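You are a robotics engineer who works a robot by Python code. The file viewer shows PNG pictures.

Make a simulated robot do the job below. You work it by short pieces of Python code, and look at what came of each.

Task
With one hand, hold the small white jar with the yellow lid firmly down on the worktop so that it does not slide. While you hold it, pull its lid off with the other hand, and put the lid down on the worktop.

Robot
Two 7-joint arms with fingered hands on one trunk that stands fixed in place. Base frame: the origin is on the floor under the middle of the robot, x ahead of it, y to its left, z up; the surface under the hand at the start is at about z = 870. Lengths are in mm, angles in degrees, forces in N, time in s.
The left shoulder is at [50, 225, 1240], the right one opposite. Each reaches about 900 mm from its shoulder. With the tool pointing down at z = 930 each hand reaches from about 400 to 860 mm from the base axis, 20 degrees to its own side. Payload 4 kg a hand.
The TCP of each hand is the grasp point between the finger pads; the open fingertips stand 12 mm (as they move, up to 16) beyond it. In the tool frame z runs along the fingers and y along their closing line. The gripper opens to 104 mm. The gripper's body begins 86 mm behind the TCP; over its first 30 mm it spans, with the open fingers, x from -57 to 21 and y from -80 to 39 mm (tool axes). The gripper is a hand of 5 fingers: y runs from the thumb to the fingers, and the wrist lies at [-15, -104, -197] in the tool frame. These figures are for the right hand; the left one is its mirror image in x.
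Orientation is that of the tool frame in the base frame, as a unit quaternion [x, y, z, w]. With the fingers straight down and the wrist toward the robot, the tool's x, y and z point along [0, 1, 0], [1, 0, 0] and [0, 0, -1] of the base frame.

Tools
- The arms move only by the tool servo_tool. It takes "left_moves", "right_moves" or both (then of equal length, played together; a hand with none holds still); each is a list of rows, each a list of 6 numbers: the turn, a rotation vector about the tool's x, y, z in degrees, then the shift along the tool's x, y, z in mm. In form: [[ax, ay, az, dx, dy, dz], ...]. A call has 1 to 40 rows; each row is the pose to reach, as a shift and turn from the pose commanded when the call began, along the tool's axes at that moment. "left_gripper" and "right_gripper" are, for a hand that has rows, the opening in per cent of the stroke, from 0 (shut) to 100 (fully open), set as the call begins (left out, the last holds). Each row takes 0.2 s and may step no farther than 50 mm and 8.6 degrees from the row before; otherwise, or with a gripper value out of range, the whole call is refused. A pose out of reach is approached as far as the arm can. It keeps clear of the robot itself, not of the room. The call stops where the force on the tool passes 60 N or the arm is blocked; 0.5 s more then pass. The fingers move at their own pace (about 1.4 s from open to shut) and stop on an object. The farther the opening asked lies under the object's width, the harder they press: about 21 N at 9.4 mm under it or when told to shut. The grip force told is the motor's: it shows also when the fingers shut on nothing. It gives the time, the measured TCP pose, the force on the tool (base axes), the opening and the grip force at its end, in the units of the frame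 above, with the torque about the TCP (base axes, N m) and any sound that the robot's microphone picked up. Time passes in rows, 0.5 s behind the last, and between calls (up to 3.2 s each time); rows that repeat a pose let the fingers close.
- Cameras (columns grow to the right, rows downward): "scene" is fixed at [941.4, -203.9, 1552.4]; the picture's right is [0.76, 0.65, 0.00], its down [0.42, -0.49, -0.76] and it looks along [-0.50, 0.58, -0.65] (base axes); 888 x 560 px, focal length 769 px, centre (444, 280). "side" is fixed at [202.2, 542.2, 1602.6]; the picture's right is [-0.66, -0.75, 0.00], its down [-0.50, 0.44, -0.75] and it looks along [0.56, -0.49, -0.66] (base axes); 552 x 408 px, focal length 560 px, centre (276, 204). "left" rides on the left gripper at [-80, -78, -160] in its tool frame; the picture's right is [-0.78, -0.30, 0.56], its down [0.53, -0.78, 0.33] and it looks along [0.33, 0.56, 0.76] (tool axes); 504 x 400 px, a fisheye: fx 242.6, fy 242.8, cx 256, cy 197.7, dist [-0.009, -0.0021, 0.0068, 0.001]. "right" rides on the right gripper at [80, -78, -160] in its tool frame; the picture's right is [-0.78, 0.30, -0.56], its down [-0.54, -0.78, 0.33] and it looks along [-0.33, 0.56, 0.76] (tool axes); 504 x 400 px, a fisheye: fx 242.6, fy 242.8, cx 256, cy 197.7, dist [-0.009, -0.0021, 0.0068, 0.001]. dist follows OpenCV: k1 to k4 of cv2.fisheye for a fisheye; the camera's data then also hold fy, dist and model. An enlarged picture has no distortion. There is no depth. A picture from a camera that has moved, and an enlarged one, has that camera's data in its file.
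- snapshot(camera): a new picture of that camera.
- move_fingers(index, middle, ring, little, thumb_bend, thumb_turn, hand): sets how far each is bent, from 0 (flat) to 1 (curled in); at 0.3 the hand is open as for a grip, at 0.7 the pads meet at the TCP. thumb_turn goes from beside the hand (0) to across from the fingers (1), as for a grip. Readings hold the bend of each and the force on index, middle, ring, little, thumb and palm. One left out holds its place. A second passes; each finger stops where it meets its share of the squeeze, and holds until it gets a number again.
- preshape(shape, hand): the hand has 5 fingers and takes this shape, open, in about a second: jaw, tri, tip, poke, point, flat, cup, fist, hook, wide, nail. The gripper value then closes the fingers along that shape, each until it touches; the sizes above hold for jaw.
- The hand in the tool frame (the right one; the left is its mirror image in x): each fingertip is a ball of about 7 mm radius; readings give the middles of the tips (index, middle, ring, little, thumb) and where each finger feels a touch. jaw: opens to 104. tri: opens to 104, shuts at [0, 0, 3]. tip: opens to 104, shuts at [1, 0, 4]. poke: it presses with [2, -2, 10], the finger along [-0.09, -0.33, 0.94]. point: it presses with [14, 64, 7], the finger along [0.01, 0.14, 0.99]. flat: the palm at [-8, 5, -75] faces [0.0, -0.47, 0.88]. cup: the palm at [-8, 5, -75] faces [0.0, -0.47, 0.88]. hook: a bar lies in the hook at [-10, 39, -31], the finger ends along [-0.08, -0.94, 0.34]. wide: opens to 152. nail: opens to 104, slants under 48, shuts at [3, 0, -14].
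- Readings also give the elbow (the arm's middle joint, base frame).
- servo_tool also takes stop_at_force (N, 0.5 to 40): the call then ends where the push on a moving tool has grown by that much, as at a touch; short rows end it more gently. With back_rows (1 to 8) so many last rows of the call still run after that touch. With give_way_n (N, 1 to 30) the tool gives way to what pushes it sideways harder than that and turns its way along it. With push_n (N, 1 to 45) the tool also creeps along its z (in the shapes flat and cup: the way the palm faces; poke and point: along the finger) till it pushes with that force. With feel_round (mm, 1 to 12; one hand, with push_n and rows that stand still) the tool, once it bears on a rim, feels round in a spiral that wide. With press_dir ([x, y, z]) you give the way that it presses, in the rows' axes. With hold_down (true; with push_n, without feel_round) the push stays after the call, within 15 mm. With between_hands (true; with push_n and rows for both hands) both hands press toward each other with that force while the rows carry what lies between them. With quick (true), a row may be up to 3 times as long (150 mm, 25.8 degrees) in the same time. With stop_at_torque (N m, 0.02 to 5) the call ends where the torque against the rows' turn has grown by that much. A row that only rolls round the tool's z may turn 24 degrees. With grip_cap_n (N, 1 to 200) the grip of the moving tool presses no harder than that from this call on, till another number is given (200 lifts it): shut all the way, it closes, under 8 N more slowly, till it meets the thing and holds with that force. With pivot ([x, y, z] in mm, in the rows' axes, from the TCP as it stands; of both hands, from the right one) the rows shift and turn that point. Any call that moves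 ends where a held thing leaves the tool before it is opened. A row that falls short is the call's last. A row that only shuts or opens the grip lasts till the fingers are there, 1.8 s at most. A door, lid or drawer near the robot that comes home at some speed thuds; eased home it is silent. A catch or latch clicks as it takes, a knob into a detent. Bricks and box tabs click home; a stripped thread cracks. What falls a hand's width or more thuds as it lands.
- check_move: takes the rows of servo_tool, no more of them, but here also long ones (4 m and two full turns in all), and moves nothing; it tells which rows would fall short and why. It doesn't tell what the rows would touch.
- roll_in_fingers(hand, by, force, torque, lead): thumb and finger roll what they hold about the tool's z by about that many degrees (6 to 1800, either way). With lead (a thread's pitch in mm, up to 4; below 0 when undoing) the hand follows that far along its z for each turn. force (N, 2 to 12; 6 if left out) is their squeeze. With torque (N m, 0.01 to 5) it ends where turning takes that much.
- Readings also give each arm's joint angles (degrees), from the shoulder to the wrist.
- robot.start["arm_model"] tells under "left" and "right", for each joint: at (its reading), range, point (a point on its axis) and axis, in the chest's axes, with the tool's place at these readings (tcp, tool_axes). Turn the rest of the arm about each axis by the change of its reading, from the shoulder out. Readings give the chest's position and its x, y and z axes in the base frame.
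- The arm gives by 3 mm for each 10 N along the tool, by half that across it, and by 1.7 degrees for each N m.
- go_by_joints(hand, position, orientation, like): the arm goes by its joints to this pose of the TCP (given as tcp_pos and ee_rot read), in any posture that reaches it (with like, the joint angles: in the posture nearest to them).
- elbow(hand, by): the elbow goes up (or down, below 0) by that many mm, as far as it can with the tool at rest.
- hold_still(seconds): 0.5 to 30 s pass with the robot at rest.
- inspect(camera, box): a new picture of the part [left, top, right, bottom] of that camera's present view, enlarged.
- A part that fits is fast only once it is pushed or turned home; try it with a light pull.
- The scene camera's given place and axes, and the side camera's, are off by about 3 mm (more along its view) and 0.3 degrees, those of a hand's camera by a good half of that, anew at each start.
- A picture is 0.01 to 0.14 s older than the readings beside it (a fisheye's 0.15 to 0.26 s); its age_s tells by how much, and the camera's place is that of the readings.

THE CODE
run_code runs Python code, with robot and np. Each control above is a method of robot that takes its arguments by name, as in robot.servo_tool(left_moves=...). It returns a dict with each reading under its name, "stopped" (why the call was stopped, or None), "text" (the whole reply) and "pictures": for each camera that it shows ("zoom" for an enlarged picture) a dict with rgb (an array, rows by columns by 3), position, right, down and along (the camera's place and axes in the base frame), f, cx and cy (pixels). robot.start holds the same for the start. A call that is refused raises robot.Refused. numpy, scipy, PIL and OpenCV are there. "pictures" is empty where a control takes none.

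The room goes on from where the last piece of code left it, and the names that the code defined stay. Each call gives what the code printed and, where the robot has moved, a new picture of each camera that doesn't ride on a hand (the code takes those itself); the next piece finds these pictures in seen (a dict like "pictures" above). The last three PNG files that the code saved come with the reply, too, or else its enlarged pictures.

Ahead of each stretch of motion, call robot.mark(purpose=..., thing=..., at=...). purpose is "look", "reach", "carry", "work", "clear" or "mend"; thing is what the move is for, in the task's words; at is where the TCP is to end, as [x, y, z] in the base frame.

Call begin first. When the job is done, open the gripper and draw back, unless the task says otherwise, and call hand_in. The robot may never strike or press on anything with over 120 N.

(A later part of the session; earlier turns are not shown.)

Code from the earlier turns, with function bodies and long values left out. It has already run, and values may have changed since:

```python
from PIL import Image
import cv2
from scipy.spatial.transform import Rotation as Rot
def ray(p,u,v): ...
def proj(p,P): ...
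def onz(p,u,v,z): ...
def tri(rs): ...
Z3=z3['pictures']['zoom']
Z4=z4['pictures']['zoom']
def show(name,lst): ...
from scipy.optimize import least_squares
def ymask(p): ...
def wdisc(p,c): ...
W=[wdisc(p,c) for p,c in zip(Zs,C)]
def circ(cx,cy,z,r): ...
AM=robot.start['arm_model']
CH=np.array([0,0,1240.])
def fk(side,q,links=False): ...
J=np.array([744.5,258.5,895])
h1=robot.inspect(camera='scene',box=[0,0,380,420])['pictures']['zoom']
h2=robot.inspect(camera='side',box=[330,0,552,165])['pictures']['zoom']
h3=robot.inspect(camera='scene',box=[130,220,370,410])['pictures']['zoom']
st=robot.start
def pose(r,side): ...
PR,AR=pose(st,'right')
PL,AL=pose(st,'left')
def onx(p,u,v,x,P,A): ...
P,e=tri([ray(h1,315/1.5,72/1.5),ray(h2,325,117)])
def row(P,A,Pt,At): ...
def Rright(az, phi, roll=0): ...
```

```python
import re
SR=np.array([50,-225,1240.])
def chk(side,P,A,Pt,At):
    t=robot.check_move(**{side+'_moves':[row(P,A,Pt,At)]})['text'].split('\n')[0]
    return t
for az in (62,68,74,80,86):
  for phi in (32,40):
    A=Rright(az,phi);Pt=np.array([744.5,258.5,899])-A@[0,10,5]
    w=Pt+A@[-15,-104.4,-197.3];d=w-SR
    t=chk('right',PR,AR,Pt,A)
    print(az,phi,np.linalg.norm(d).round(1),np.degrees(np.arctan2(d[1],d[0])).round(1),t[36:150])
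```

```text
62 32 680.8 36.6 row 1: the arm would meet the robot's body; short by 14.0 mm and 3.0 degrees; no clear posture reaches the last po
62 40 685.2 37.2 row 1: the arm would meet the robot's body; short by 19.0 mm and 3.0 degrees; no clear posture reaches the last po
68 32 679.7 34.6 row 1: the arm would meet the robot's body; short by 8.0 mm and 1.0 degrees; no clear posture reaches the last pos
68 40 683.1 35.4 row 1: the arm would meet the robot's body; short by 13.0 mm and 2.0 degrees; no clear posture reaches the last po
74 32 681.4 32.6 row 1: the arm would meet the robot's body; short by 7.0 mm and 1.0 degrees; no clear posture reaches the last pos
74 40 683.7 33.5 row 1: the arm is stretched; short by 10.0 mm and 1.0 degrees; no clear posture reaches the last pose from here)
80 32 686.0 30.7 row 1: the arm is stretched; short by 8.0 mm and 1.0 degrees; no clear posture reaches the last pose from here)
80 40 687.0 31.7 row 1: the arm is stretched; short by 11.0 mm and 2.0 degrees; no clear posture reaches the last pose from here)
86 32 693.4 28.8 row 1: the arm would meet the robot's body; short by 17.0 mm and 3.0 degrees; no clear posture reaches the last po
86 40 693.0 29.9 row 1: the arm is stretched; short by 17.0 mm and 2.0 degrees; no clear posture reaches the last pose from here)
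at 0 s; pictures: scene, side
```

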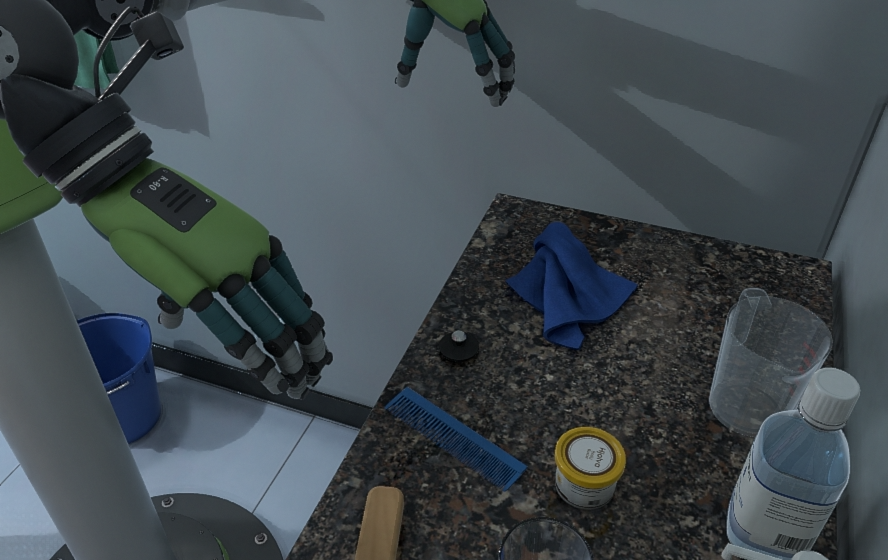

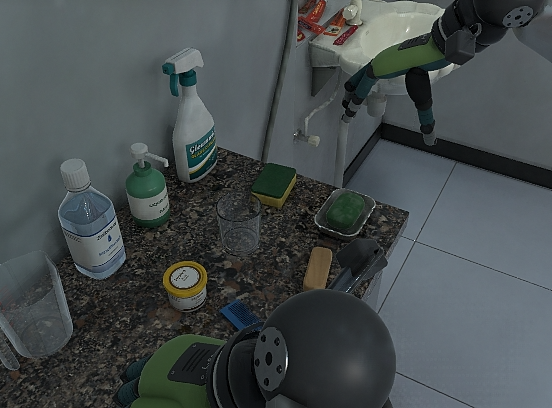

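```python
JC=np.array([744.8,258.5]);ZT=871.;RJ=31.;RL=34.5;ZL0=912.5;ZL1=922.
OPEN={'i':[(13,26,-77),(10,43,-33),(8,52,-11),(6.5,58,3)],
      'm':[(-8,28,-76),(-9.5,61,-38),(-10.5,65,-10),(-11,58.5,4)],
      'r':[(-29,23,-77),(-28.5,52,-41),(-28,60,-14),(-27.6,59.5,0)],
      'l':[(-48,15,-79),(-45,36,-48),(-44,48,-31),(-43,57,-19)],
      't':[(3,-28,-87),(2,-44,-46),(1,-54,-15),(0,-59,2)]}
RAD={'i':[10,9,8,7],'m':[10,9,8,7],'r':[10,9,8,7],'l':[9,8,7.5,7],'t':[15,12,9,7.5]}
def finger(k,ytip):
    p=np.array(OPEN[k],float);b=p[0];v=p[3,1:]-b[1:];L=np.linalg.norm(v)
    a0=np.arctan2(v[0],v[1]);a1=np.arcsin(np.clip((ytip-b[1])/L,-1,1));d=a1-a0
    q=p-b;y=q[:,1]*np.cos(d)+q[:,2]*np.sin(d);z=-q[:,1]*np.sin(d)+q[:,2]*np.cos(d)
    return np.stack([q[:,0],y,z],1)+b
def chain(p,r,n=5):
    o=[]
    for i in range(len(p)-1):
        for s in np.linspace(0,1,n,endpoint=False): o.append([*(np.array(p[i])*(1-s)+np.array(p[i+1])*s),r[i]*(1-s)+r[i+1]*s])
    o.append([*p[-1],r[-1]]);return o
def hand(side,ys):
    S_=[];N=[]
    def add(n,c): S_.extend(c);N.extend([n]*len(c))
    for k in 'imrlt': add(k,chain(finger(k,ys[k]),RAD[k]))
    for x0,x1,y in ((8,0,22),(-8,-10,24),(-26,-22,20),(-44,-32,12)):
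        add('palm',chain([(x0,y,-80),(x1,-42,-116)],[13,16],8))
    add('flange',chain([(-15,-55,-131),(-15,-75,-158),(-15,-104,-197)],[38,40,42],3))
    add('cam',[[84,-87,-170,24]]+chain([(25,-65,-148),(75,-80,-160)],[7,7],4)+chain([(30,-80,-165),(70,-110,-190)],[8,8],3))
    S_=np.array(S_)
    if side=='left':S_[:,0]*=-1
    return S_,np.array(N)
def place(H,P,A): 
    o=H.copy();o[:,:3]=H[:,:3]@A.T+P;return o
def dcyl(S_,c,r,z0,z1):
    dr=np.linalg.norm(S_[:,:2]-c,axis=1)-r;dz=np.maximum(z0-S_[:,2],S_[:,2]-z1)
    return np.where((dr>0)&(dz>0),np.hypot(dr,dz),np.maximum(dr,dz))-S_[:,3]
from scipy.optimize import brentq
def rgrip(az,phi,roll,y0,z0,Hc,yi=90,yl=75):
    A=Rright(az,phi,roll);P=np.array([*JC,Hc])-A@[0,y0,z0]
    ys={'i':yi,'l':yl};info={}
    for k in 'mrt':
        def f(y): return dcyl(place(np.array(chain(finger(k,y),RAD[k])),P,A),JC,RJ,ZT-20,ZL0).min()
        ys[k]=brentq(f,y0+10,100) if k!='t' else brentq(f,-70,y0-15)
        c=place(np.array(chain(finger(k,ys[k]),RAD[k])),P,A);j=dcyl(c,JC,RJ,ZT-20,ZL0).argmin()
        info[k]=(round(ys[k]),j,round(np.degrees(np.arctan2(*(c[j,:2]-JC)[::-1]))),round(c[j,2]))
    H,N=hand('right',ys);Wd=place(H,P,A)
    d=P+A@[-15,-104.4,-197.3]-SR
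    lid=dcyl(Wd,JC,RL,ZL0,ZL1);tb=Wd[:,2]-Wd[:,3]-ZT;gl=dcyl(Wd,np.array([786,116]),40,870,963)
    s=f"wr {np.linalg.norm(d):.1f} az {np.degrees(np.arctan2(d[1],d[0])):.1f} {info} lid {lid.min():.1f}{N[lid.argmin()]} tab {tb.min():.1f}{N[tb.argmin()]} glass {gl.min():.0f}{N[gl.argmin()]}"
    return P,A,Wd,N,s
for roll in (0,10,20):
  for phi in (30,36,42):
    for az in (72,78):
        print(roll,phi,az,rgrip(az,phi,roll,27,6,899)[4])
```

```text
0 30 72 wr 670.2 az 34.3 {'m': (64, np.int64(15), -32, 892), 'r': (60, np.int64(15), -48, 878), 't': (-11, np.int64(15), 162, 899)} lid 1.8t tab 0.2r glass 26l
0 30 78 wr 672.5 az 32.1 {'m': (64, np.int64(15), -26, 892), 'r': (60, np.int64(15), -42, 878), 't': (-11, np.int64(15), 168, 899)} lid 1.8t tab 0.2r glass 25l
0 36 72 wr 671.0 az 34.8 {'m': (64, np.int64(15), -33, 893), 'r': (59, np.int64(15), -51, 880), 't': (-11, np.int64(15), 162, 899)} lid 1.0t tab 2.0r glass 25l
0 36 78 wr 672.5 az 32.8 {'m': (64, np.int64(15), -27, 893), 'r': (59, np.int64(15), -45, 880), 't': (-11, np.int64(15), 168, 899)} lid 1.0t tab 2.0r glass 25l
0 42 72 wr 674.3 az 35.5 {'m': (64, np.int64(15), -34, 894), 'r': (58, np.int64(15), -54, 882), 't': (-11, np.int64(15), 162, 899)} lid 0.3t tab 4.0r glass 24l
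0 42 78 wr 674.8 az 33.5 {'m': (64, np.int64(15), -28, 894), 'r': (58, np.int64(15), -48, 882), 't': (-11, np.int64(15), 168, 899)} lid 0.3t tab 4.0r glass 25l
10 30 72 wr 672.3 az 33.3 {'m': (63, np.int64(15), -27, 897), 'r': (57, np.int64(15), -42, 883), 't': (-12, np.int64(15), 167, 893)} lid 5.4m tab 4.6r glass 25l
10 30 78 wr 676.0 az 31.1 {'m': (63, np.int64(15), -21, 897), 'r': (57, np.int64(15), -36, 883), 't': (-12, np.int64(15), 173, 893)} lid 5.4m tab 4.6r glass 23l
10 36 72 wr 670.4 az 33.8 {'m': (63, np.int64(15), -27, 898), 'r': (57, np.int64(15), -44, 884), 't': (-12, np.int64(15), 168, 894)} lid 4.4m tab 6.0r glass 25l
10 36 78 wr 673.5 az 31.6 {'m': (63, np.int64(15), -21, 898), 'r': (57, np.int64(15), -38, 884), 't': (-12, np.int64(15), 174, 894)} lid 4.4m tab 6.0r glass 23l
10 42 72 wr 671.2 az 34.3 {'m': (63, np.int64(15), -27, 898), 'r': (56, np.int64(15), -46, 886), 't': (-12, np.int64(15), 169, 894)} lid 3.4m tab 7.5r glass 25l
10 42 78 wr 673.4 az 32.3 {'m': (63, np.int64(15), -21, 898), 'r': (56, np.int64(15), -40, 886), 't': (-12, np.int64(15), 175, 894)} lid 3.4m tab 7.5r glass 24l
20 30 72 wr 677.3 az 32.0 {'m': (63, np.int64(15), -22, 903), 'r': (55, np.int64(15), -36, 887), 't': (-13, np.int64(15), 172, 887)} lid 1.0m tab 8.5t glass 23l
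20 30 78 wr 682.8 az 29.8 {'m': (63, np.int64(15), -16, 903), 'r': (55, np.int64(15), -30, 887), 't': (-13, np.int64(15), 178, 887)} lid 1.0m tab 8.5t glass 20l
20 36 72 wr 673.0 az 32.4 {'m': (63, np.int64(15), -21, 903), 'r': (55, np.int64(15), -38, 888), 't': (-13, np.int64(15), 174, 888)} lid 0.4m tab 9.4t glass 23l
20 36 78 wr 678.0 az 30.2 {'m': (63, np.int64(15), -15, 903), 'r': (55, np.int64(15), -32, 888), 't': (-13, np.int64(15), -180, 888)} lid 0.4m tab 9.4t glass 20l
20 42 72 wr 671.3 az 32.9 {'m': (63, np.int64(15), -20, 903), 'r': (55, np.int64(15), -39, 889), 't': (-13, np.int64(15), 176, 889)} lid -0.1m tab 10.4t glass 24l
20 42 78 wr 675.6 az 30.8 {'m': (63, np.int64(15), -14, 903), 'r': (55, np.int64(15), -33, 889), 't': (-13, np.int64(15), -178, 889)} lid -0.1m tab 10.4t glass 21l
at 0 s; pictures: none, as the robot has not moved
```

```python
SL=np.array([50,225,1240.])
def Rleft(beta,psi):
    b,s=np.radians([beta,psi])
    y=np.array([np.cos(b),np.sin(b),0]);xh=np.array([-np.sin(b),np.cos(b),0])
    z=-xh*np.sin(s)+np.array([0,0,-np.cos(s)]);return np.stack([np.cross(y,z),y,z],1)
for args in [(73,38,12,28,6,898),(75,38,8,28,6,898),(76,36,6,29,6,898)]:
    PG,AG,WR,NR,s=rgrip(*args,yi=95,yl=70);print(args,s)
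    for dz in (0,-5,-10): print(chk('right',PR,AR,PG+[0,0,dz],AG))
PG,AG,WR,NR,s=rgrip(75,38,8,28,6,898,yi=95,yl=70)
def clear(W1,N1,W2,N2,k=3):
    D=np.linalg.norm(W1[:,None,:3]-W2[None,:,:3],axis=2)-W1[:,None,3]-W2[None,:,3]
    o={}
    for a in set(N1):
        for b in set(N2): o[a+'-'+b]=D[N1==a][:,N2==b].min()
    return [(str(n),round(float(v))) for n,v in sorted(o.items(),key=lambda x:x[1])[:k]]
HL,NL=hand('left',{'i':49,'m':49,'r':59,'l':57,'t':-49})
for psi in (0,10,20,30):
  for beta in (-50,-40,-30,-20,-10,0):
    A=Rleft(beta,psi);P=np.array([*JC,917])-A@[0,0,5]
    Wl=place(HL,P,A)
    print(psi,beta,'wr',round(np.linalg.norm(P+A@[15,-104.4,-197.3]-SL)),clear(Wl,NL,WR,NR,4),'mw',dcyl(Wl,np.array([915,329]),45,870,1085).min().round(),'jug',dcyl(Wl,np.array([828,474]),65,870,1030).min().round())
```

```text
(73, 38, 12, 28, 6, 898) wr 670.6 az 33.4 {'m': (64, np.int64(15), -25, 898), 'r': (57, np.int64(15), -43, 884), 't': (-11, np.int64(15), 171, 892)} lid 3.6m tab 6.5r glass 29l
every row is in reach
every row is in reach
every row is in reach
(75, 38, 8, 28, 6, 898) wr 671.0 az 33.2 {'m': (64, np.int64(15), -26, 896), 'r': (58, np.int64(15), -44, 883), 't': (-11, np.int64(15), 170, 894)} lid 4.6t tab 4.9r glass 29l
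every row is in reach
every row is in reach
every row is in reach
(76, 36, 6, 29, 6, 898) wr 670.6 az 32.9 {'m': (65, np.int64(15), -26, 895), 'r': (59, np.int64(15), -44, 882), 't': (-10, np.int64(15), 170, 895)} lid 4.3t tab 3.8r glass 30l
every row is in reach
every row is in reach
every row is in reach
0 -50 wr 662 [('m-i', -14), ('i-m', -13), ('i-i', -11), ('r-i', -11)] mw 79.0 jug 94.0
0 -40 wr 646 [('i-m', -12), ('m-i', -11), ('i-i', -10), ('m-m', -2)] mw 72.0 jug 103.0
0 -30 wr 631 [('i-m', -7), ('i-i', -7), ('m-i', -2), ('m-m', 5)] mw 65.0 jug 112.0
0 -20 wr 619 [('i-i', -2), ('i-m', -2), ('cam-cam', 2), ('m-i', 7)] mw 61.0 jug 109.0
0 -10 wr 610 [('t-t', 2), ('i-i', 4), ('i-m', 5), ('cam-cam', 9)] mw 61.0 jug 107.0
0 0 wr 605 [('t-t', -4), ('i-i', 10), ('i-m', 11), ('m-m', 22)] mw 64.0 jug 102.0
10 -50 wr 693 [('m-i', -13), ('i-m', -13), ('i-i', -11), ('r-i', -9)] mw 67.0 jug 68.0
10 -40 wr 674 [('i-m', -11), ('m-i', -9), ('i-i', -8), ('m-m', -4)] mw 67.0 jug 78.0
10 -30 wr 655 [('i-m', -6), ('i-i', -5), ('m-i', 0), ('m-m', 3)] mw 62.0 jug 89.0
10 -20 wr 637 [('i-m', -1), ('i-i', 0), ('t-t', 8), ('m-i', 9)] mw 59.0 jug 95.0
10 -10 wr 622 [('t-t', 2), ('i-m', 5), ('i-i', 6), ('m-m', 16)] mw 59.0 jug 93.0
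10 0 wr 610 [('t-t', -4), ('i-m', 12), ('i-i', 13), ('m-m', 21)] mw 64.0 jug 94.0
20 -50 wr 725 [('m-i', -14), ('i-m', -13), ('m-m', -10), ('i-i', -10)] mw 56.0 jug 40.0
20 -40 wr 702 [('i-m', -10), ('m-i', -7), ('i-i', -7), ('m-m', -5)] mw 60.0 jug 51.0
20 -30 wr 679 [('i-m', -5), ('i-i', -3), ('m-i', 1), ('m-m', 2)] mw 60.0 jug 64.0
20 -20 wr 657 [('i-m', 0), ('i-i', 2), ('m-m', 8), ('t-t', 8)] mw 57.0 jug 78.0
20 -10 wr 636 [('t-t', 2), ('i-m', 6), ('i-i', 8), ('m-m', 14)] mw 59.0 jug 82.0
20 0 wr 617 [('t-t', -4), ('i-m', 12), ('i-i', 15), ('m-m', 20)] mw 63.0 jug 83.0
30 -50 wr 755 [('i-m', -14), ('m-i', -13), ('m-m', -12), ('i-i', -9)] mw 47.0 jug 10.0
30 -40 wr 730 [('i-m', -10), ('m-m', -7), ('i-i', -6), ('m-i', -5)] mw 52.0 jug 21.0
30 -30 wr 704 [('i-m', -4), ('i-i', -2), ('m-m', 0), ('m-i', 3)] mw 58.0 jug 37.0
30 -20 wr 678 [('i-m', 1), ('i-i', 3), ('m-m', 7), ('t-t', 8)] mw 57.0 jug 55.0
30 -10 wr 652 [('t-t', 2), ('i-m', 7), ('i-i', 9), ('m-m', 12)] mw 58.0 jug 72.0
30 0 wr 628 [('t-t', -4), ('i-m', 13), ('i-i', 15), ('m-m', 18)] mw 63.0 jug 75.0
at 0 s; pictures: scene, side
```

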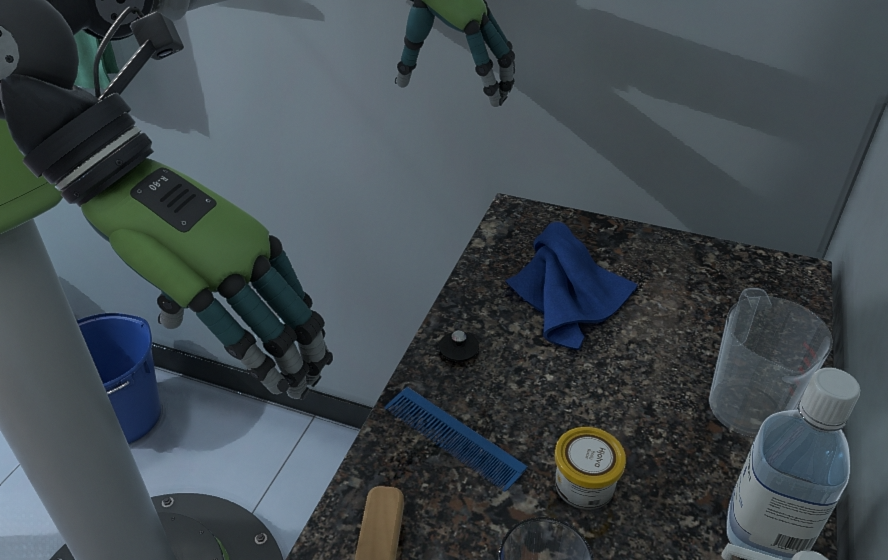

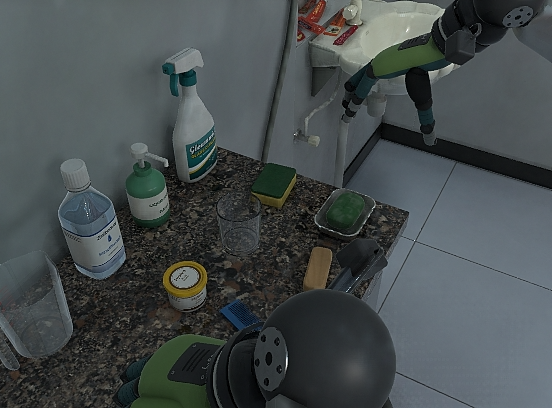

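```python
HL,NL=hand('left',{'i':47,'m':47,'r':59,'l':57,'t':-47})
for args in [(73,38,14,28,6,896),(72,38,18,28,6,894),(71,40,20,28,6,893),(72,35,14,28,6,896)]:
    PG,AG,WR,NR,s=rgrip(*args,yi=100,yl=70);print(args,s)
    for psi in (10,20):
      for beta in (-8,-2,4):
        A=Rleft(beta,psi);P=np.array([*JC,917])-A@[0,0,5]
        Wl=place(HL,P,A)
        t=robot.check_move(right_moves=[row(PR,AR,PG,AG)],left_moves=[row(PL,AL,P,A)])['text']
        t=' | '.join(l[:130] for l in t.split('\n') if 'fingertips' not in l and 'pictures' not in l)
        print('  ',psi,beta,clear(Wl,NL,WR,NR,5),t)
```

```text
(73, 38, 14, 28, 6, 896) wr 671.6 az 33.1 {'m': (64, np.int64(15), -24, 897), 'r': (57, np.int64(15), -42, 883), 't': (-11, np.int64(15), 172, 889)} lid 3.4m tab 5.3r glass 28l
   10 -8 [('i-m', 4), ('t-t', 5), ('i-i', 12), ('m-m', 14), ('i-r', 24)] every row is in reach
   10 -2 [('t-t', 1), ('i-m', 7), ('i-i', 16), ('m-m', 17), ('i-r', 27)] every row is in reach
   10 4 [('t-t', -1), ('i-m', 11), ('i-i', 20), ('m-m', 21), ('i-r', 30)] every row is in reach
   20 -8 [('i-m', 4), ('t-t', 5), ('m-m', 12), ('i-i', 15), ('i-r', 25)] every row is in reach
   20 -2 [('t-t', 1), ('i-m', 8), ('m-m', 16), ('i-i', 19), ('i-r', 28)] every row is in reach
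   20 4 [('t-t', -2), ('i-m', 12), ('m-m', 19), ('i-i', 23), ('i-r', 31)] every row is in reach
(72, 38, 18, 28, 6, 894) wr 672.9 az 32.9 {'m': (64, np.int64(15), -23, 897), 'r': (56, np.int64(15), -40, 883), 't': (-12, np.int64(15), 174, 884)} lid 2.6m tab 4.9r glass 28l
   10 -8 [('i-m', 3), ('t-t', 9), ('i-i', 10), ('m-m', 13), ('i-r', 23)] every row is in reach
   10 -2 [('t-t', 6), ('i-m', 6), ('i-i', 14), ('m-m', 17), ('i-r', 27)] every row is in reach
   10 4 [('t-t', 2), ('i-m', 10), ('i-i', 18), ('m-m', 20), ('i-r', 30)] every row is in reach
   20 -8 [('i-m', 3), ('t-t', 9), ('m-m', 12), ('i-i', 13), ('i-r', 24)] every row is in reach
   20 -2 [('t-t', 6), ('i-m', 7), ('m-m', 15), ('i-i', 17), ('i-r', 27)] every row is in reach
   20 4 [('t-t', 2), ('i-m', 11), ('m-m', 18), ('i-i', 21), ('i-r', 30)] every row is in reach
(71, 40, 20, 28, 6, 893) wr 672.8 az 33.2 {'m': (64, np.int64(15), -22, 898), 'r': (56, np.int64(15), -40, 883), 't': (-12, np.int64(15), 174, 883)} lid 2.0m tab 4.1t glass 28l
   10 -8 [('i-m', 2), ('i-i', 8), ('t-t', 10), ('m-m', 13), ('m-i', 22)] every row is in reach
   10 -2 [('i-m', 6), ('t-t', 7), ('i-i', 12), ('m-m', 16), ('i-r', 26)] every row is in reach
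   10 4 [('t-t', 3), ('i-m', 10), ('i-i', 16), ('m-m', 20), ('i-r', 29)] every row is in reach
   20 -8 [('i-m', 2), ('t-t', 10), ('i-i', 11), ('m-m', 11), ('i-r', 24)] every row is in reach
   20 -2 [('i-m', 6), ('t-t', 6), ('m-m', 15), ('i-i', 15), ('i-r', 27)] every row is in reach
   20 4 [('t-t', 3), ('i-m', 10), ('m-m', 18), ('i-i', 19), ('i-r', 30)] every row is in reach
(72, 35, 14, 28, 6, 896) wr 672.0 az 33.2 {'m': (64, np.int64(15), -25, 897), 'r': (57, np.int64(15), -42, 883), 't': (-11, np.int64(15), 170, 888)} lid 3.9m tab 4.6r glass 29l
   10 -8 [('i-m', 5), ('t-t', 6), ('i-i', 15), ('m-m', 15), ('i-r', 25)] every row is in reach
   10 -2 [('t-t', 2), ('i-m', 9), ('m-m', 18), ('i-i', 19), ('i-r', 28)] every row is in reach
   10 4 [('t-t', -1), ('i-m', 12), ('m-m', 22), ('i-i', 23), ('i-r', 31)] every row is in reach
   20 -8 [('t-t', 6), ('i-m', 6), ('m-m', 13), ('i-i', 17), ('i-r', 26)] every row is in reach
   20 -2 [('t-t', 2), ('i-m', 9), ('m-m', 17), ('i-i', 21), ('i-r', 29)] every row is in reach
   20 4 [('t-t', -1), ('i-m', 13), ('m-m', 20), ('i-i', 26), ('i-r', 32)] every row is in reach
at 0 s; pictures: scene, side
```

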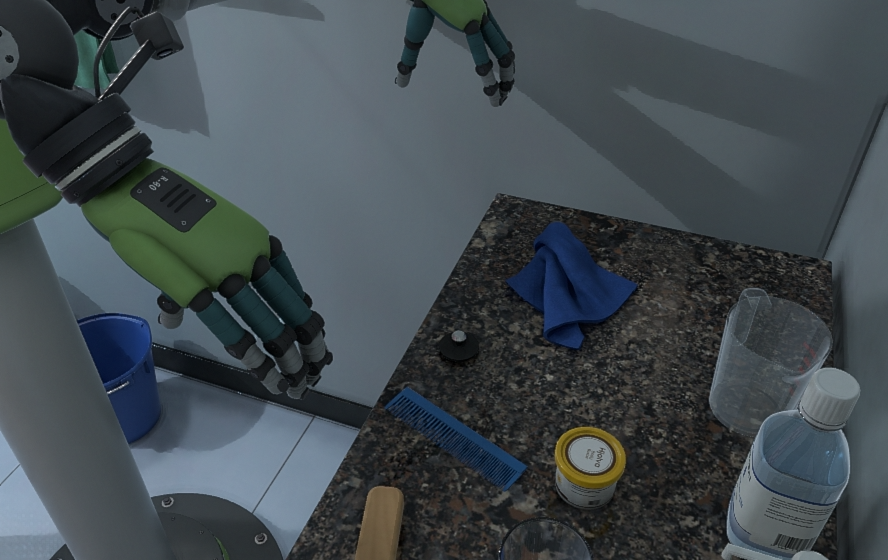

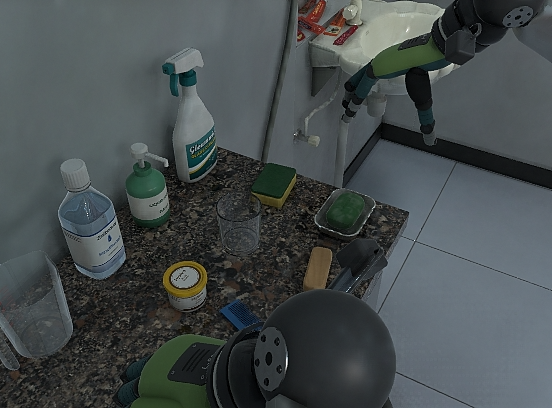

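```python
RA=(72,37,16,28,6,895)
PG,AG,WR,NR,s=rgrip(*RA,yi=100,yl=57);print(s,PG)
def rep(r,sides=('left','right')):
    print('t',r['time_s'],'stopped',r['stopped'])
    for s_ in sides:
        print(s_,{k[len(s_)+1:]:v for k,v in r.items() if k.startswith(s_) and 'elbow' not in k})
robot.mark(purpose='reach',thing='small white jar',at=[float(v) for v in PG.round()])
r=robot.move_fingers(hand='right',index=0.0,middle=0.18,ring=0.21,thumb_bend=0.55)
rep(r,('right',))
ALG=Rleft(-5,10)
robot.mark(purpose='reach',thing='yellow lid',at=[745,258,922])
r=robot.preshape(shape='tri',hand='left')
rep(r,('left',))
h2=robot.inspect(camera='side',box=[330,0,552,165])['pictures']['zoom']
h3=robot.inspect(camera='scene',box=[130,200,400,410])['pictures']['zoom']
```

```text
wr 672.3 az 33.1 {'m': (64, np.int64(15), -24, 897), 'r': (56, np.int64(15), -41, 883), 't': (-11, np.int64(15), 172, 886)} lid 3.2m tab 4.9r glass 34l [716.28595467 257.84262148 892.44714429]
t 1.3 stopped None
right {'tcp_pos': [587.7, -0.3, 1175.7], 'ee_rot': [0.581, 0.814, 0.001, 0.001], 'wrist_force': [0.2, 1.1, 0.8], 'mean force': [-0.19, -0.03, -0.17], 'ft_torque': [0.0, -0.02, 0.0], 'finger_gap': 81.0, 'gripper_force': 0.2, 'shape': 'fingers', 'bend': [0.23, 0.18, 0.21, 0.3, 0.56, 0.97], 'finger forces': [0.0, 0.0, 0.0, 0.1, 0.0, 0.0], 'fingertips': [[8.4, 67.9, -1.4], [-9.8, 79.1, -1.0], [-29.0, 72.3, -4.1], [-43.1, 57.0, -18.7], [4.6, -27.7, 3.2]], 'joint angles': [81.4, 16.7, -55.5, 93.4, 53.4, -96.8, 42.9]}
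t 2.2 stopped None
left {'tcp_pos': [415.6, 430.4, 1150.7], 'ee_rot': [0.58, 0.814, 0.001, 0.0], 'wrist_force': [-0.2, -0.1, 0.7], 'ft_torque': [0.02, -0.02, 0.02], 'finger_gap': 102.2, 'gripper_force': 0.1, 'shape': 'tri', 'bend': [0.31, 0.3, 0.92, 0.92, 0.3, 0.97], 'finger forces': [0.0, 0.0, 0.1, 0.1, 0.0, 0.0], 'fingertips': [[-9.6, 57.7, 3.6], [8.9, 60.0, 3.8], [25.1, -8.3, -49.9], [37.2, -8.4, -54.8], [0.1, -59.2, 2.2]], 'joint angles': [-3.5, 82.0, 30.1, 127.3, 70.0, -92.7, 48.4]}
at 2 s; pictures: scene, side, 063_zoom.png, 064_zoom.png
```

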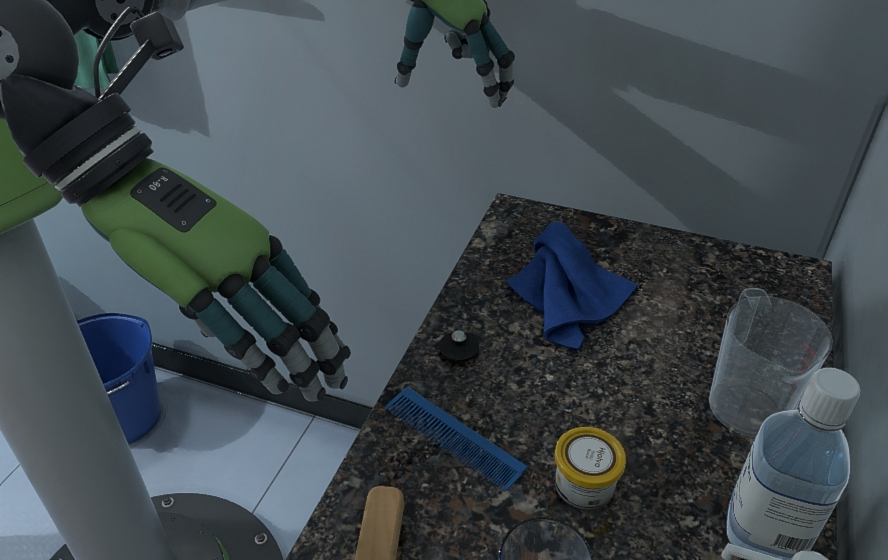

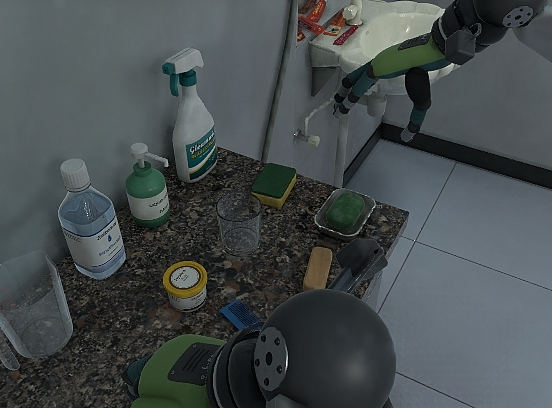

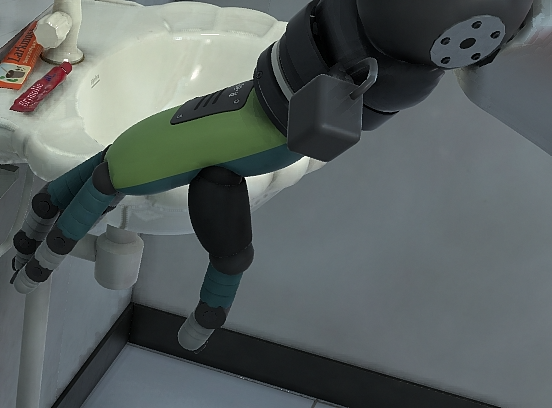

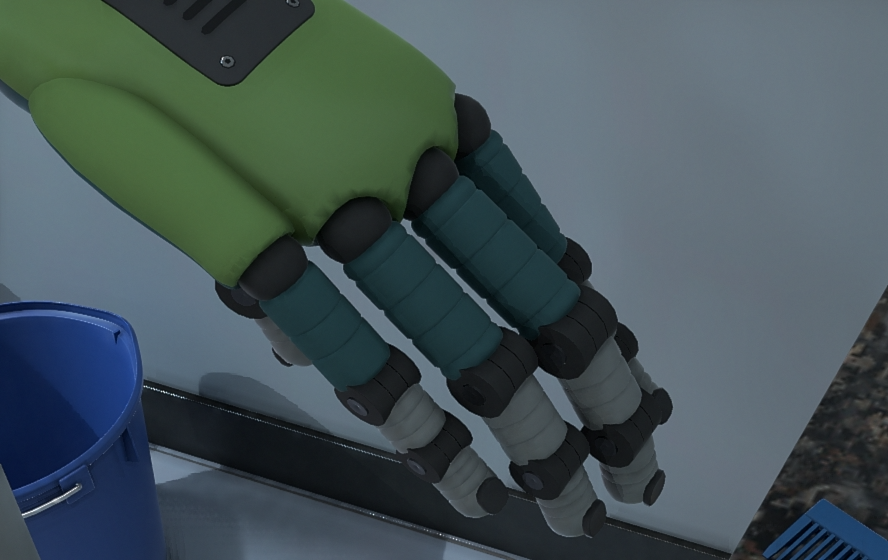

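```python
print(r['text'])
s_=robot.snapshot(camera='right');print(s_['text'])
Image.fromarray(s_['pictures']['right']['rgb']).resize((1008,800),Image.LANCZOS).save('r.png')
```

```text
time_s: 2.2
left_tcp_pos: [415.6, 430.4, 1150.7]
left_ee_rot: [0.58, 0.814, 0.001, 0.0]
left_wrist_force: [-0.2, -0.1, 0.7]
left_ft_torque: [0.02, -0.02, 0.02]
left_finger_gap: 102.2
left_gripper_force: 0.1
left_shape: tri
left_bend: [0.31, 0.3, 0.92, 0.92, 0.3, 0.97]
left_finger forces: [0.0, 0.0, 0.1, 0.1, 0.0, 0.0]
left_fingertips: [[-9.6, 57.7, 3.6], [8.9, 60.0, 3.8], [25.1, -8.3, -49.9], [37.2, -8.4, -54.8], [0.1, -59.2, 2.2]]
left_joint angles: [-3.5, 82.0, 30.1, 127.3, 70.0, -92.7, 48.4]
left_elbow: [64.2, 573.6, 1199.9]
right_tcp_pos: [587.7, -0.3, 1175.7]
right_ee_rot: [0.581, 0.814, 0.001, 0.001]
right_wrist_force: [-0.1, 0.6, 0.0]
right_ft_torque: [-0.05, 0.01, 0.02]
right_finger_gap: 84.8
right_gripper_force: 0.1
right_shape: fingers
right_bend: [0.2, 0.18, 0.21, 0.3, 0.53, 0.97]
right_finger forces: [0.0, 0.0, 0.0, 0.1, 0.0, 0.1]
right_fingertips: [[9.2, 71.1, -2.8], [-9.8, 79.1, -1.0], [-29.0, 72.3, -4.1], [-43.1, 57.0, -18.7], [4.6, -27.7, 3.2]]
right_joint angles: [81.4, 16.7, -55.5, 93.4, 53.4, -96.8, 42.9]
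right_elbow: [389.1, -312.0, 1200.9]
chest position: [-0.0, -1.0, 1240.8]
chest axes: [[1.0, 0.0, 0.0], [0.0, 1.0, 0.0], [0.0, 0.0, 1.0]]
taken
at 2 s; pictures: r.png
```

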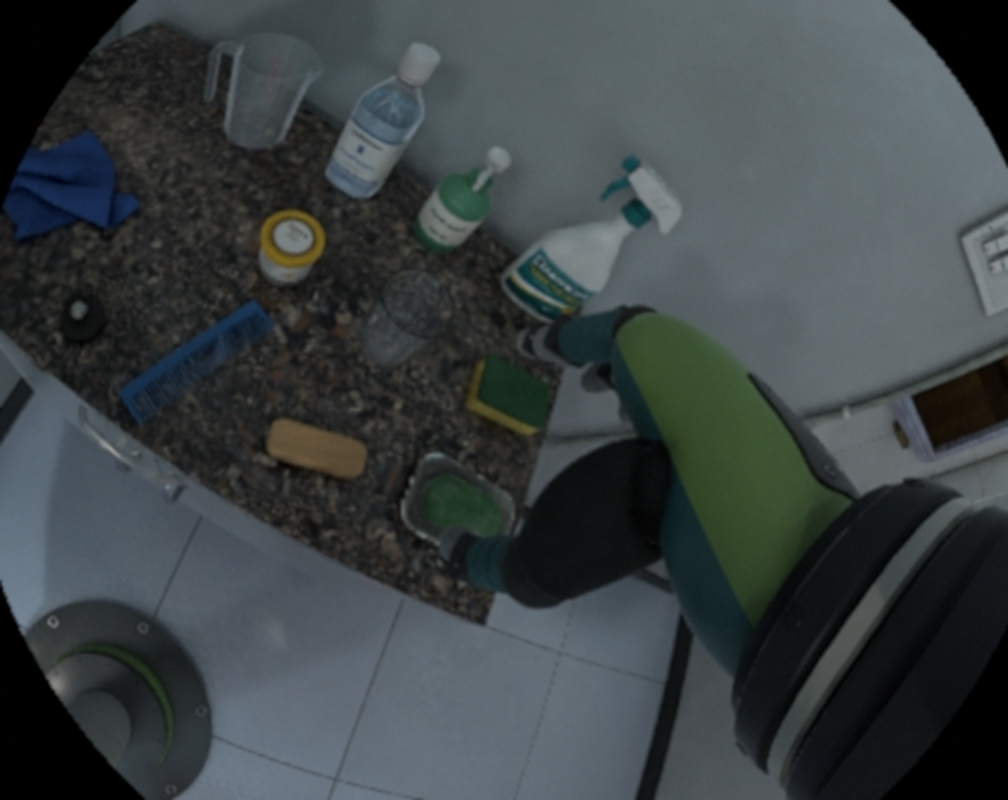

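```python
from scipy.spatial.transform import Slerp
def ease(n): 
    t=np.arange(1,n+1)/n;return 0.35*t+0.65*(3*t**2-2*t**3)
def path(P0,A0,P1,A1,n,via=None):
    sl=Slerp([0,1],Rot.from_matrix([A0,A1]));o=[]
    for s in ease(n):
        s=min(s,1.)
        p=P0*(1-s)+P1*s if via is None else P0*(1-s)**2+2*s*(1-s)*np.array(via)+P1*s*s
        o.append((p,sl(s).as_matrix()))
    return o
def rows(P0,A0,pp): return [[float(v) for v in row(P0,A0,p,a)] for p,a in pp]
def steps(P0,A0,pp):
    q=[(P0,A0)]+pp
    return max(np.linalg.norm(b[0]-a[0]) for a,b in zip(q,q[1:])),max(np.degrees(Rot.from_matrix(a[1].T@b[1]).magnitude()) for a,b in zip(q,q[1:]))
OBS={'glass':([786,116],40,963),'mw':([915,329],45,1085),'jug':([828,474],70,1030),'soap':([962,195],40,1035),'jar':(JC,RL,922),'brush':([630,71],55,905)}
def obs(W): return {k:int(dcyl(W,np.array(c),r_,860,z).min()) for k,(c,r_,z) in OBS.items()}
HRo,NRo=hand('right',{'i':95,'m':79,'r':72,'l':57,'t':-28})
HLo,NLo=hand('left',{'i':58,'m':60,'r':0,'l':0,'t':-59})
PLG=np.array([*JC,917])-ALG@[0,0,5]
PRp=PG+[-10,-10,62];PLp=PLG+[-25,85,105]
pr=path(PR,AR,PRp,AG,13,via=[665,190,1075]);pl=path(PL,AL,PLp,ALG,13,via=[620,385,1130])
print(steps(PR,AR,pr),steps(PL,AL,pl))
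for (p,a),(p2,a2) in zip(pr,pl):
    W1=place(HRo,p,a);W2=place(HLo,p2,a2)
    print(p.round(),min(obs(W1).items(),key=lambda x:x[1]),p2.round(),min(obs(W2).items(),key=lambda x:x[1]),clear(W2,NLo,W1,NRo,1))
print(robot.check_move(right_moves=rows(PR,AR,pr),left_moves=rows(PL,AL,pl))['text'])
```

```text
(np.float64(37.22744566069141), np.float64(5.767721740841413)) (np.float64(35.34311480799014), np.float64(2.6520682634868735))
[ 594.   14. 1168.] ('glass', 230) [ 431.  427. 1149.] ('jug', 288) [('cam-cam', 235)]
[ 602.   35. 1156.] ('glass', 213) [ 454.  422. 1146.] ('jug', 267) [('cam-cam', 215)]
[ 613.   60. 1141.] ('glass', 193) [ 482.  415. 1141.] ('jug', 240) [('cam-cam', 192)]
[ 625.   88. 1123.] ('glass', 169) [ 513.  408. 1135.] ('jug', 210) [('cam-cam', 168)]
[ 637.  116. 1103.] ('glass', 144) [ 546.  399. 1126.] ('jug', 178) [('cam-cam', 146)]
[ 650.  144. 1081.] ('glass', 120) [ 578.  391. 1115.] ('jug', 148) [('cam-cam', 127)]
[ 662.  169. 1059.] ('glass', 97) [ 609.  382. 1103.] ('jug', 119) [('cam-cam', 114)]
[ 673.  191. 1036.] ('glass', 73) [ 637.  373. 1089.] ('jug', 95) [('cam-cam', 106)]
[ 683.  210. 1015.] ('glass', 51) [ 662.  365. 1074.] ('jug', 76) [('cam-cam', 104)]
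[691. 225. 995.] ('glass', 36) [ 683.  358. 1059.] ('jug', 63) [('cam-cam', 106)]
[698. 236. 977.] ('glass', 31) [ 700.  352. 1046.] ('jug', 55) [('cam-cam', 110)]
[703. 243. 964.] ('glass', 31) [ 712.  347. 1035.] ('jug', 52) [('i-i', 110)]
[706. 248. 954.] ('jar', 29) [ 720.  344. 1027.] ('jug', 52) [('i-i', 104)]
every row is in reach
left fingertips at the last pose, as now bent (base frame): [[777.0, 329.0, 1025.0], [779.0, 347.0, 1020.0], [715.0, 378.0, 1071.0], [715.0, 389.0, 1074.0], [661.0, 348.0, 1024.0]]
right fingertips at the last pose, as now bent (base frame): [[772.0, 241.0, 979.0], [782.0, 229.0, 964.0], [776.0, 216.0, 951.0], [759.0, 198.0, 946.0], [678.0, 257.0, 951.0]]
at 2 s; pictures: scene, side
```

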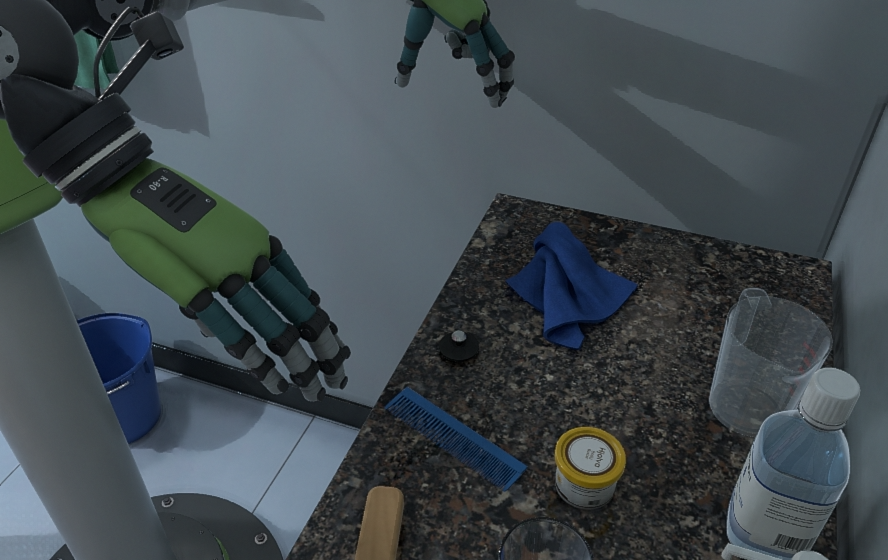

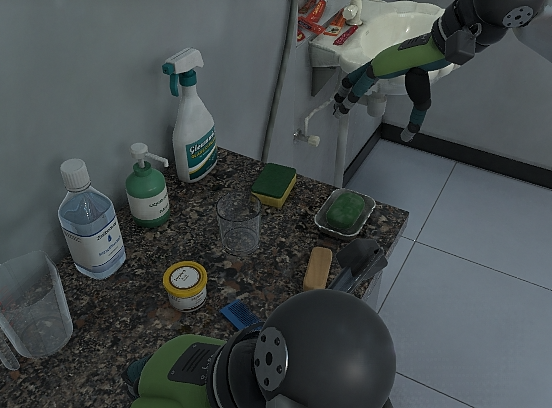

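```python
robot.mark(purpose='reach',thing='small white jar',at=[float(v) for v in PG.round()])
r=robot.servo_tool(right_moves=rows(PR,AR,pr),left_moves=rows(PL,AL,pl),left_gripper=80)
rep(r)
cR=(PRp.copy(),AG.copy());cL=(PLp.copy(),ALG.copy())
for sd_,c in (('right',cR),('left',cL)):
    P,A=pose(r,sd_);print(sd_,(P-c[0]).round(1),np.degrees(Rot.from_matrix(A@c[1].T).as_rotvec()).round(2))
def snap(cam,name=None):
    p=robot.snapshot(camera=cam)['pictures'][cam]
    im=np.clip((p['rgb']/255.)**0.75*255,0,255).astype(np.uint8)
    Image.fromarray(im).resize((im.shape[1]*2,im.shape[0]*2),Image.LANCZOS).save((name or cam)+'.png');return p
a=snap('right');b=snap('left')
print(proj(a,[*JC,920]),proj(b,[*JC,920]))
```

```text
t 5.3 stopped None
left {'tcp_pos': [720.8, 344.5, 1024.2], 'ee_rot': [0.734, 0.674, -0.065, 0.057], 'wrist_force': [0.3, -0.4, 0.3], 'ft_torque': [-0.02, -0.01, -0.06], 'finger_gap': 82.3, 'gripper_force': 0.0, 'shape': 'tri', 'bend': [0.38, 0.38, 0.95, 0.96, 0.39, 0.98], 'finger forces': [0.1, 0.0, 0.1, 0.0, 0.1, 0.1], 'fingertips': [[-9.7, 48.3, 4.4], [8.8, 48.0, 3.1], [25.3, -7.2, -54.4], [35.6, -8.1, -61.6], [0.2, -49.6, 3.6]], 'joint angles': [-66.8, 141.6, 36.4, 63.6, 137.4, -29.7, -0.8], "joints allow a turn about the tool's z of": [0.0, -10.0]}
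right {'tcp_pos': [705.4, 247.5, 955.6], 'ee_rot': [0.644, 0.622, 0.394, -0.209], 'wrist_force': [0.1, 0.4, -0.2], 'ft_torque': [-0.01, 0.02, 0.01], 'finger_gap': 99.3, 'gripper_force': 0.0, 'shape': 'fingers', 'bend': [0.09, 0.18, 0.21, 0.3, 0.4, 0.97], 'finger forces': [0.0, 0.0, 0.0, 0.0, 0.0, 0.0], 'fingertips': [[9.6, 85.5, -13.6], [-9.8, 79.1, -1.0], [-29.0, 72.3, -4.1], [-43.1, 57.0, -18.7], [4.6, -27.7, 3.2]], 'joint angles': [60.3, -8.6, -72.4, 48.8, 5.1, -25.4, 108.0], "joints allow a turn about the tool's z of": [50.0, -50.0]}
right [-0.9 -0.3  1.2] [-0.05 -0.03 -0.02]
left [ 0.9  0.1 -2.7] [0.11 0.22 0.1 ]
[[256.58758108 235.25168625]] [[348.89352063 208.43852776]]
at 5 s; pictures: scene, side, right.png, left.png
```

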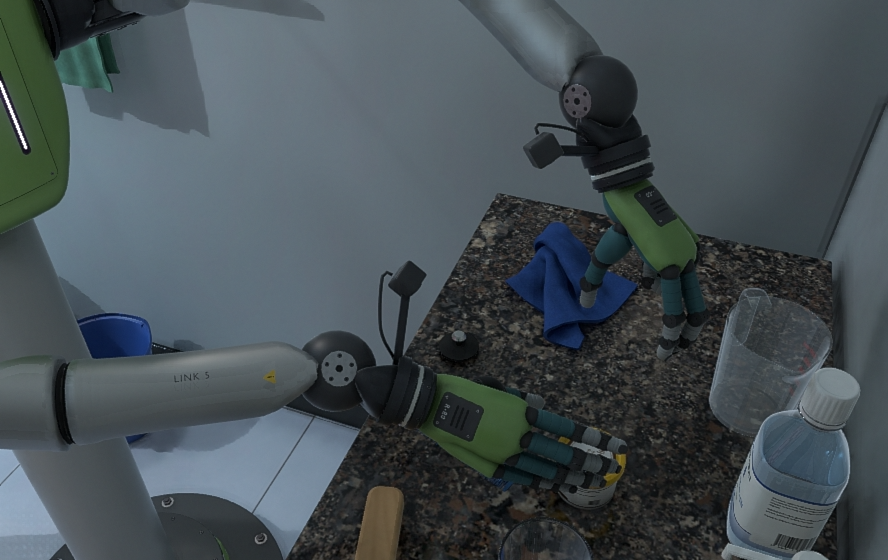

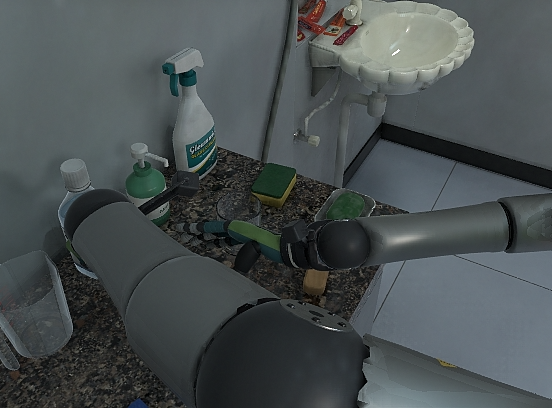

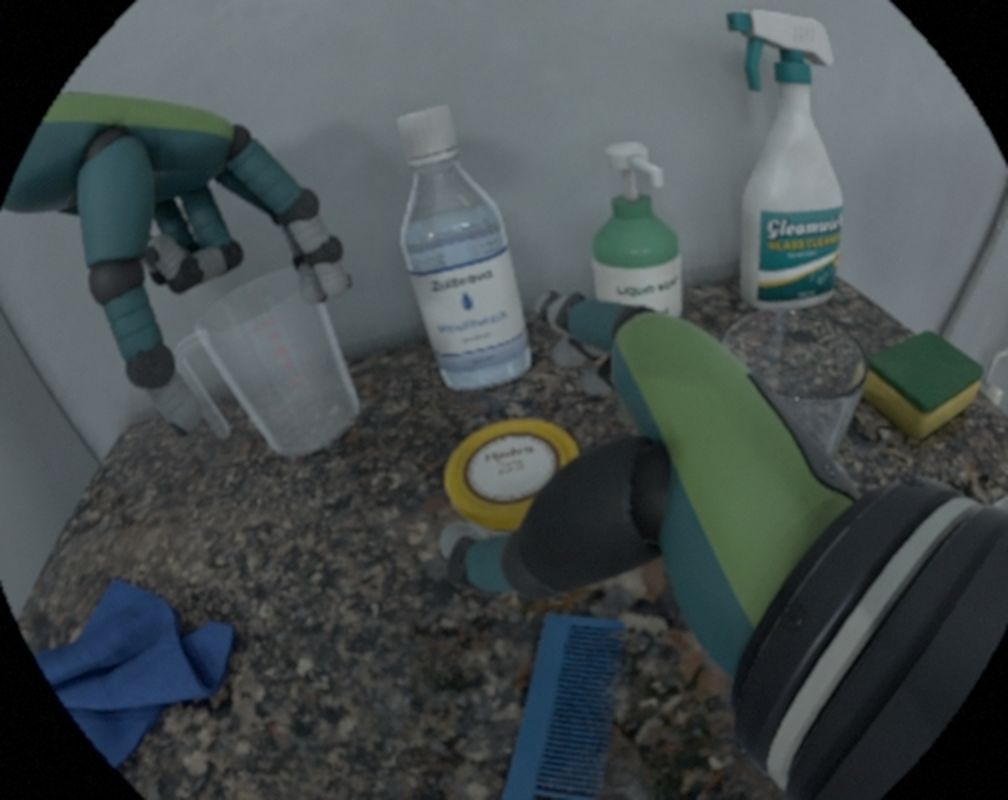

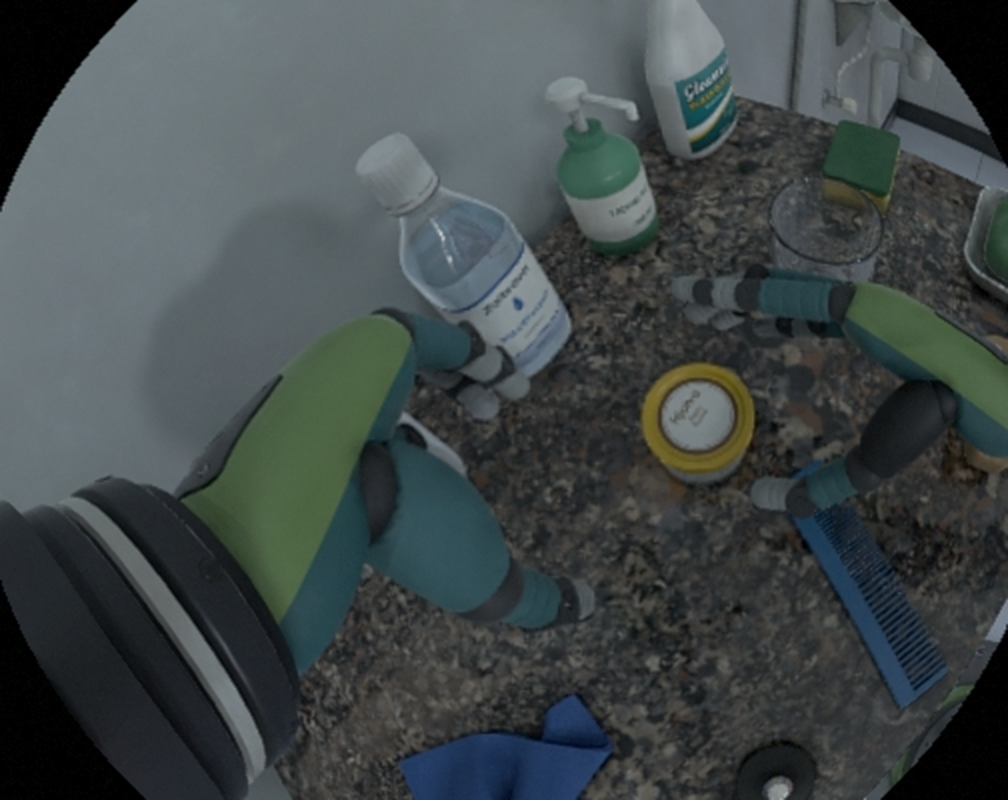

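```python
print(r['left_elbow'],r['right_elbow'])
Za=robot.inspect(camera='right',box=[211,190,301,280])['pictures']['zoom']
Zb=robot.inspect(camera='left',box=[309,170,389,250])['pictures']['zoom']
def disc(p,guess):
    hsv=cv2.cvtColor(p['rgb'],cv2.COLOR_RGB2HSV)
    mm=np.zeros(hsv.shape[:2],np.uint8);cv2.fillPoly(mm,[proj(p,circ(*guess,26)).astype(np.int32)],1)
    m=((hsv[...,1]<60)&(hsv[...,2]>85)&(mm>0)).astype(np.uint8)
    m=cv2.morphologyEx(m,cv2.MORPH_CLOSE,np.ones((5,5)))
    cs,_=cv2.findContours(m,cv2.RETR_EXTERNAL,cv2.CHAIN_APPROX_NONE)
    return max(cs,key=cv2.contourArea)[:,0,:].astype(float)
def fitdisc(p,w,z):
    pts=np.array([onz(p,u,v,z) for u,v in w])[:,:2]
    f=least_squares(lambda x:np.linalg.norm(pts-x[:2],axis=1)-x[2],[*JC,22],loss='cauchy',f_scale=0.15);return f.x
wa=disc(Za,[*JC,920]);wb=disc(Zb,[*JC,920])
for z in (916,918,920,922,924):
    print(z,'R',fitdisc(Za,wa,z).round(2),'L',fitdisc(Zb,wb,z).round(2),'R0',fitdisc(Z4,W[3],z).round(2),'L0',fitdisc(Z3,W[2],z).round(2))
print(robot.check_move(right_moves=rows(*cR,[(PG,AG)]*4),left_moves=rows(*cL,[(PLG+[0,20,50],ALG),(PLG,ALG),(PLG+[0,0,40],ALG),(np.array([690,360,880.]),ALG)]))['text'])
```

```text
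[316.4, 432.1, 1334.8] [351.5, -154.8, 1072.7]
916 R [751.64 261.83  23.05] L [747.26 257.38  22.38] R0 [748.54 264.3   22.66] L0 [750.46 255.94  22.32]
918 R [749.76 261.    22.8 ] L [746.48 257.71  22.22] R0 [747.3  263.28  22.55] L0 [748.51 256.32  22.21]
920 R [747.88 260.18  22.54] L [745.7  258.03  22.06] R0 [746.06 262.27  22.45] L0 [746.57 256.71  22.09]
922 R [746.   259.35  22.28] L [744.92 258.36  21.9 ] R0 [744.82 261.26  22.34] L0 [744.62 257.09  21.98]
924 R [744.13 258.53  22.03] L [744.14 258.68  21.74] R0 [743.57 260.25  22.23] L0 [742.68 257.47  21.86]
left hand would fall short: row 1, 2, 3, 4 (row 1: joint 1, 2 at its end (1 is at the shoulder); short by 62.0 mm and 0.0 degrees; another posture of the arm reaches the last pose)
left fingertips at the last pose, as now bent (base frame): [[737.0, 345.0, 877.0], [738.0, 363.0, 874.0], [686.0, 394.0, 929.0], [686.0, 406.0, 934.0], [640.0, 363.0, 876.0]]
right fingertips at the last pose, as now bent (base frame): [[793.0, 242.0, 927.0], [792.0, 239.0, 902.0], [786.0, 226.0, 889.0], [769.0, 208.0, 884.0], [688.0, 267.0, 889.0]]
at 5 s; pictures: scene, side, 073_zoom.png, 074_zoom.png
```

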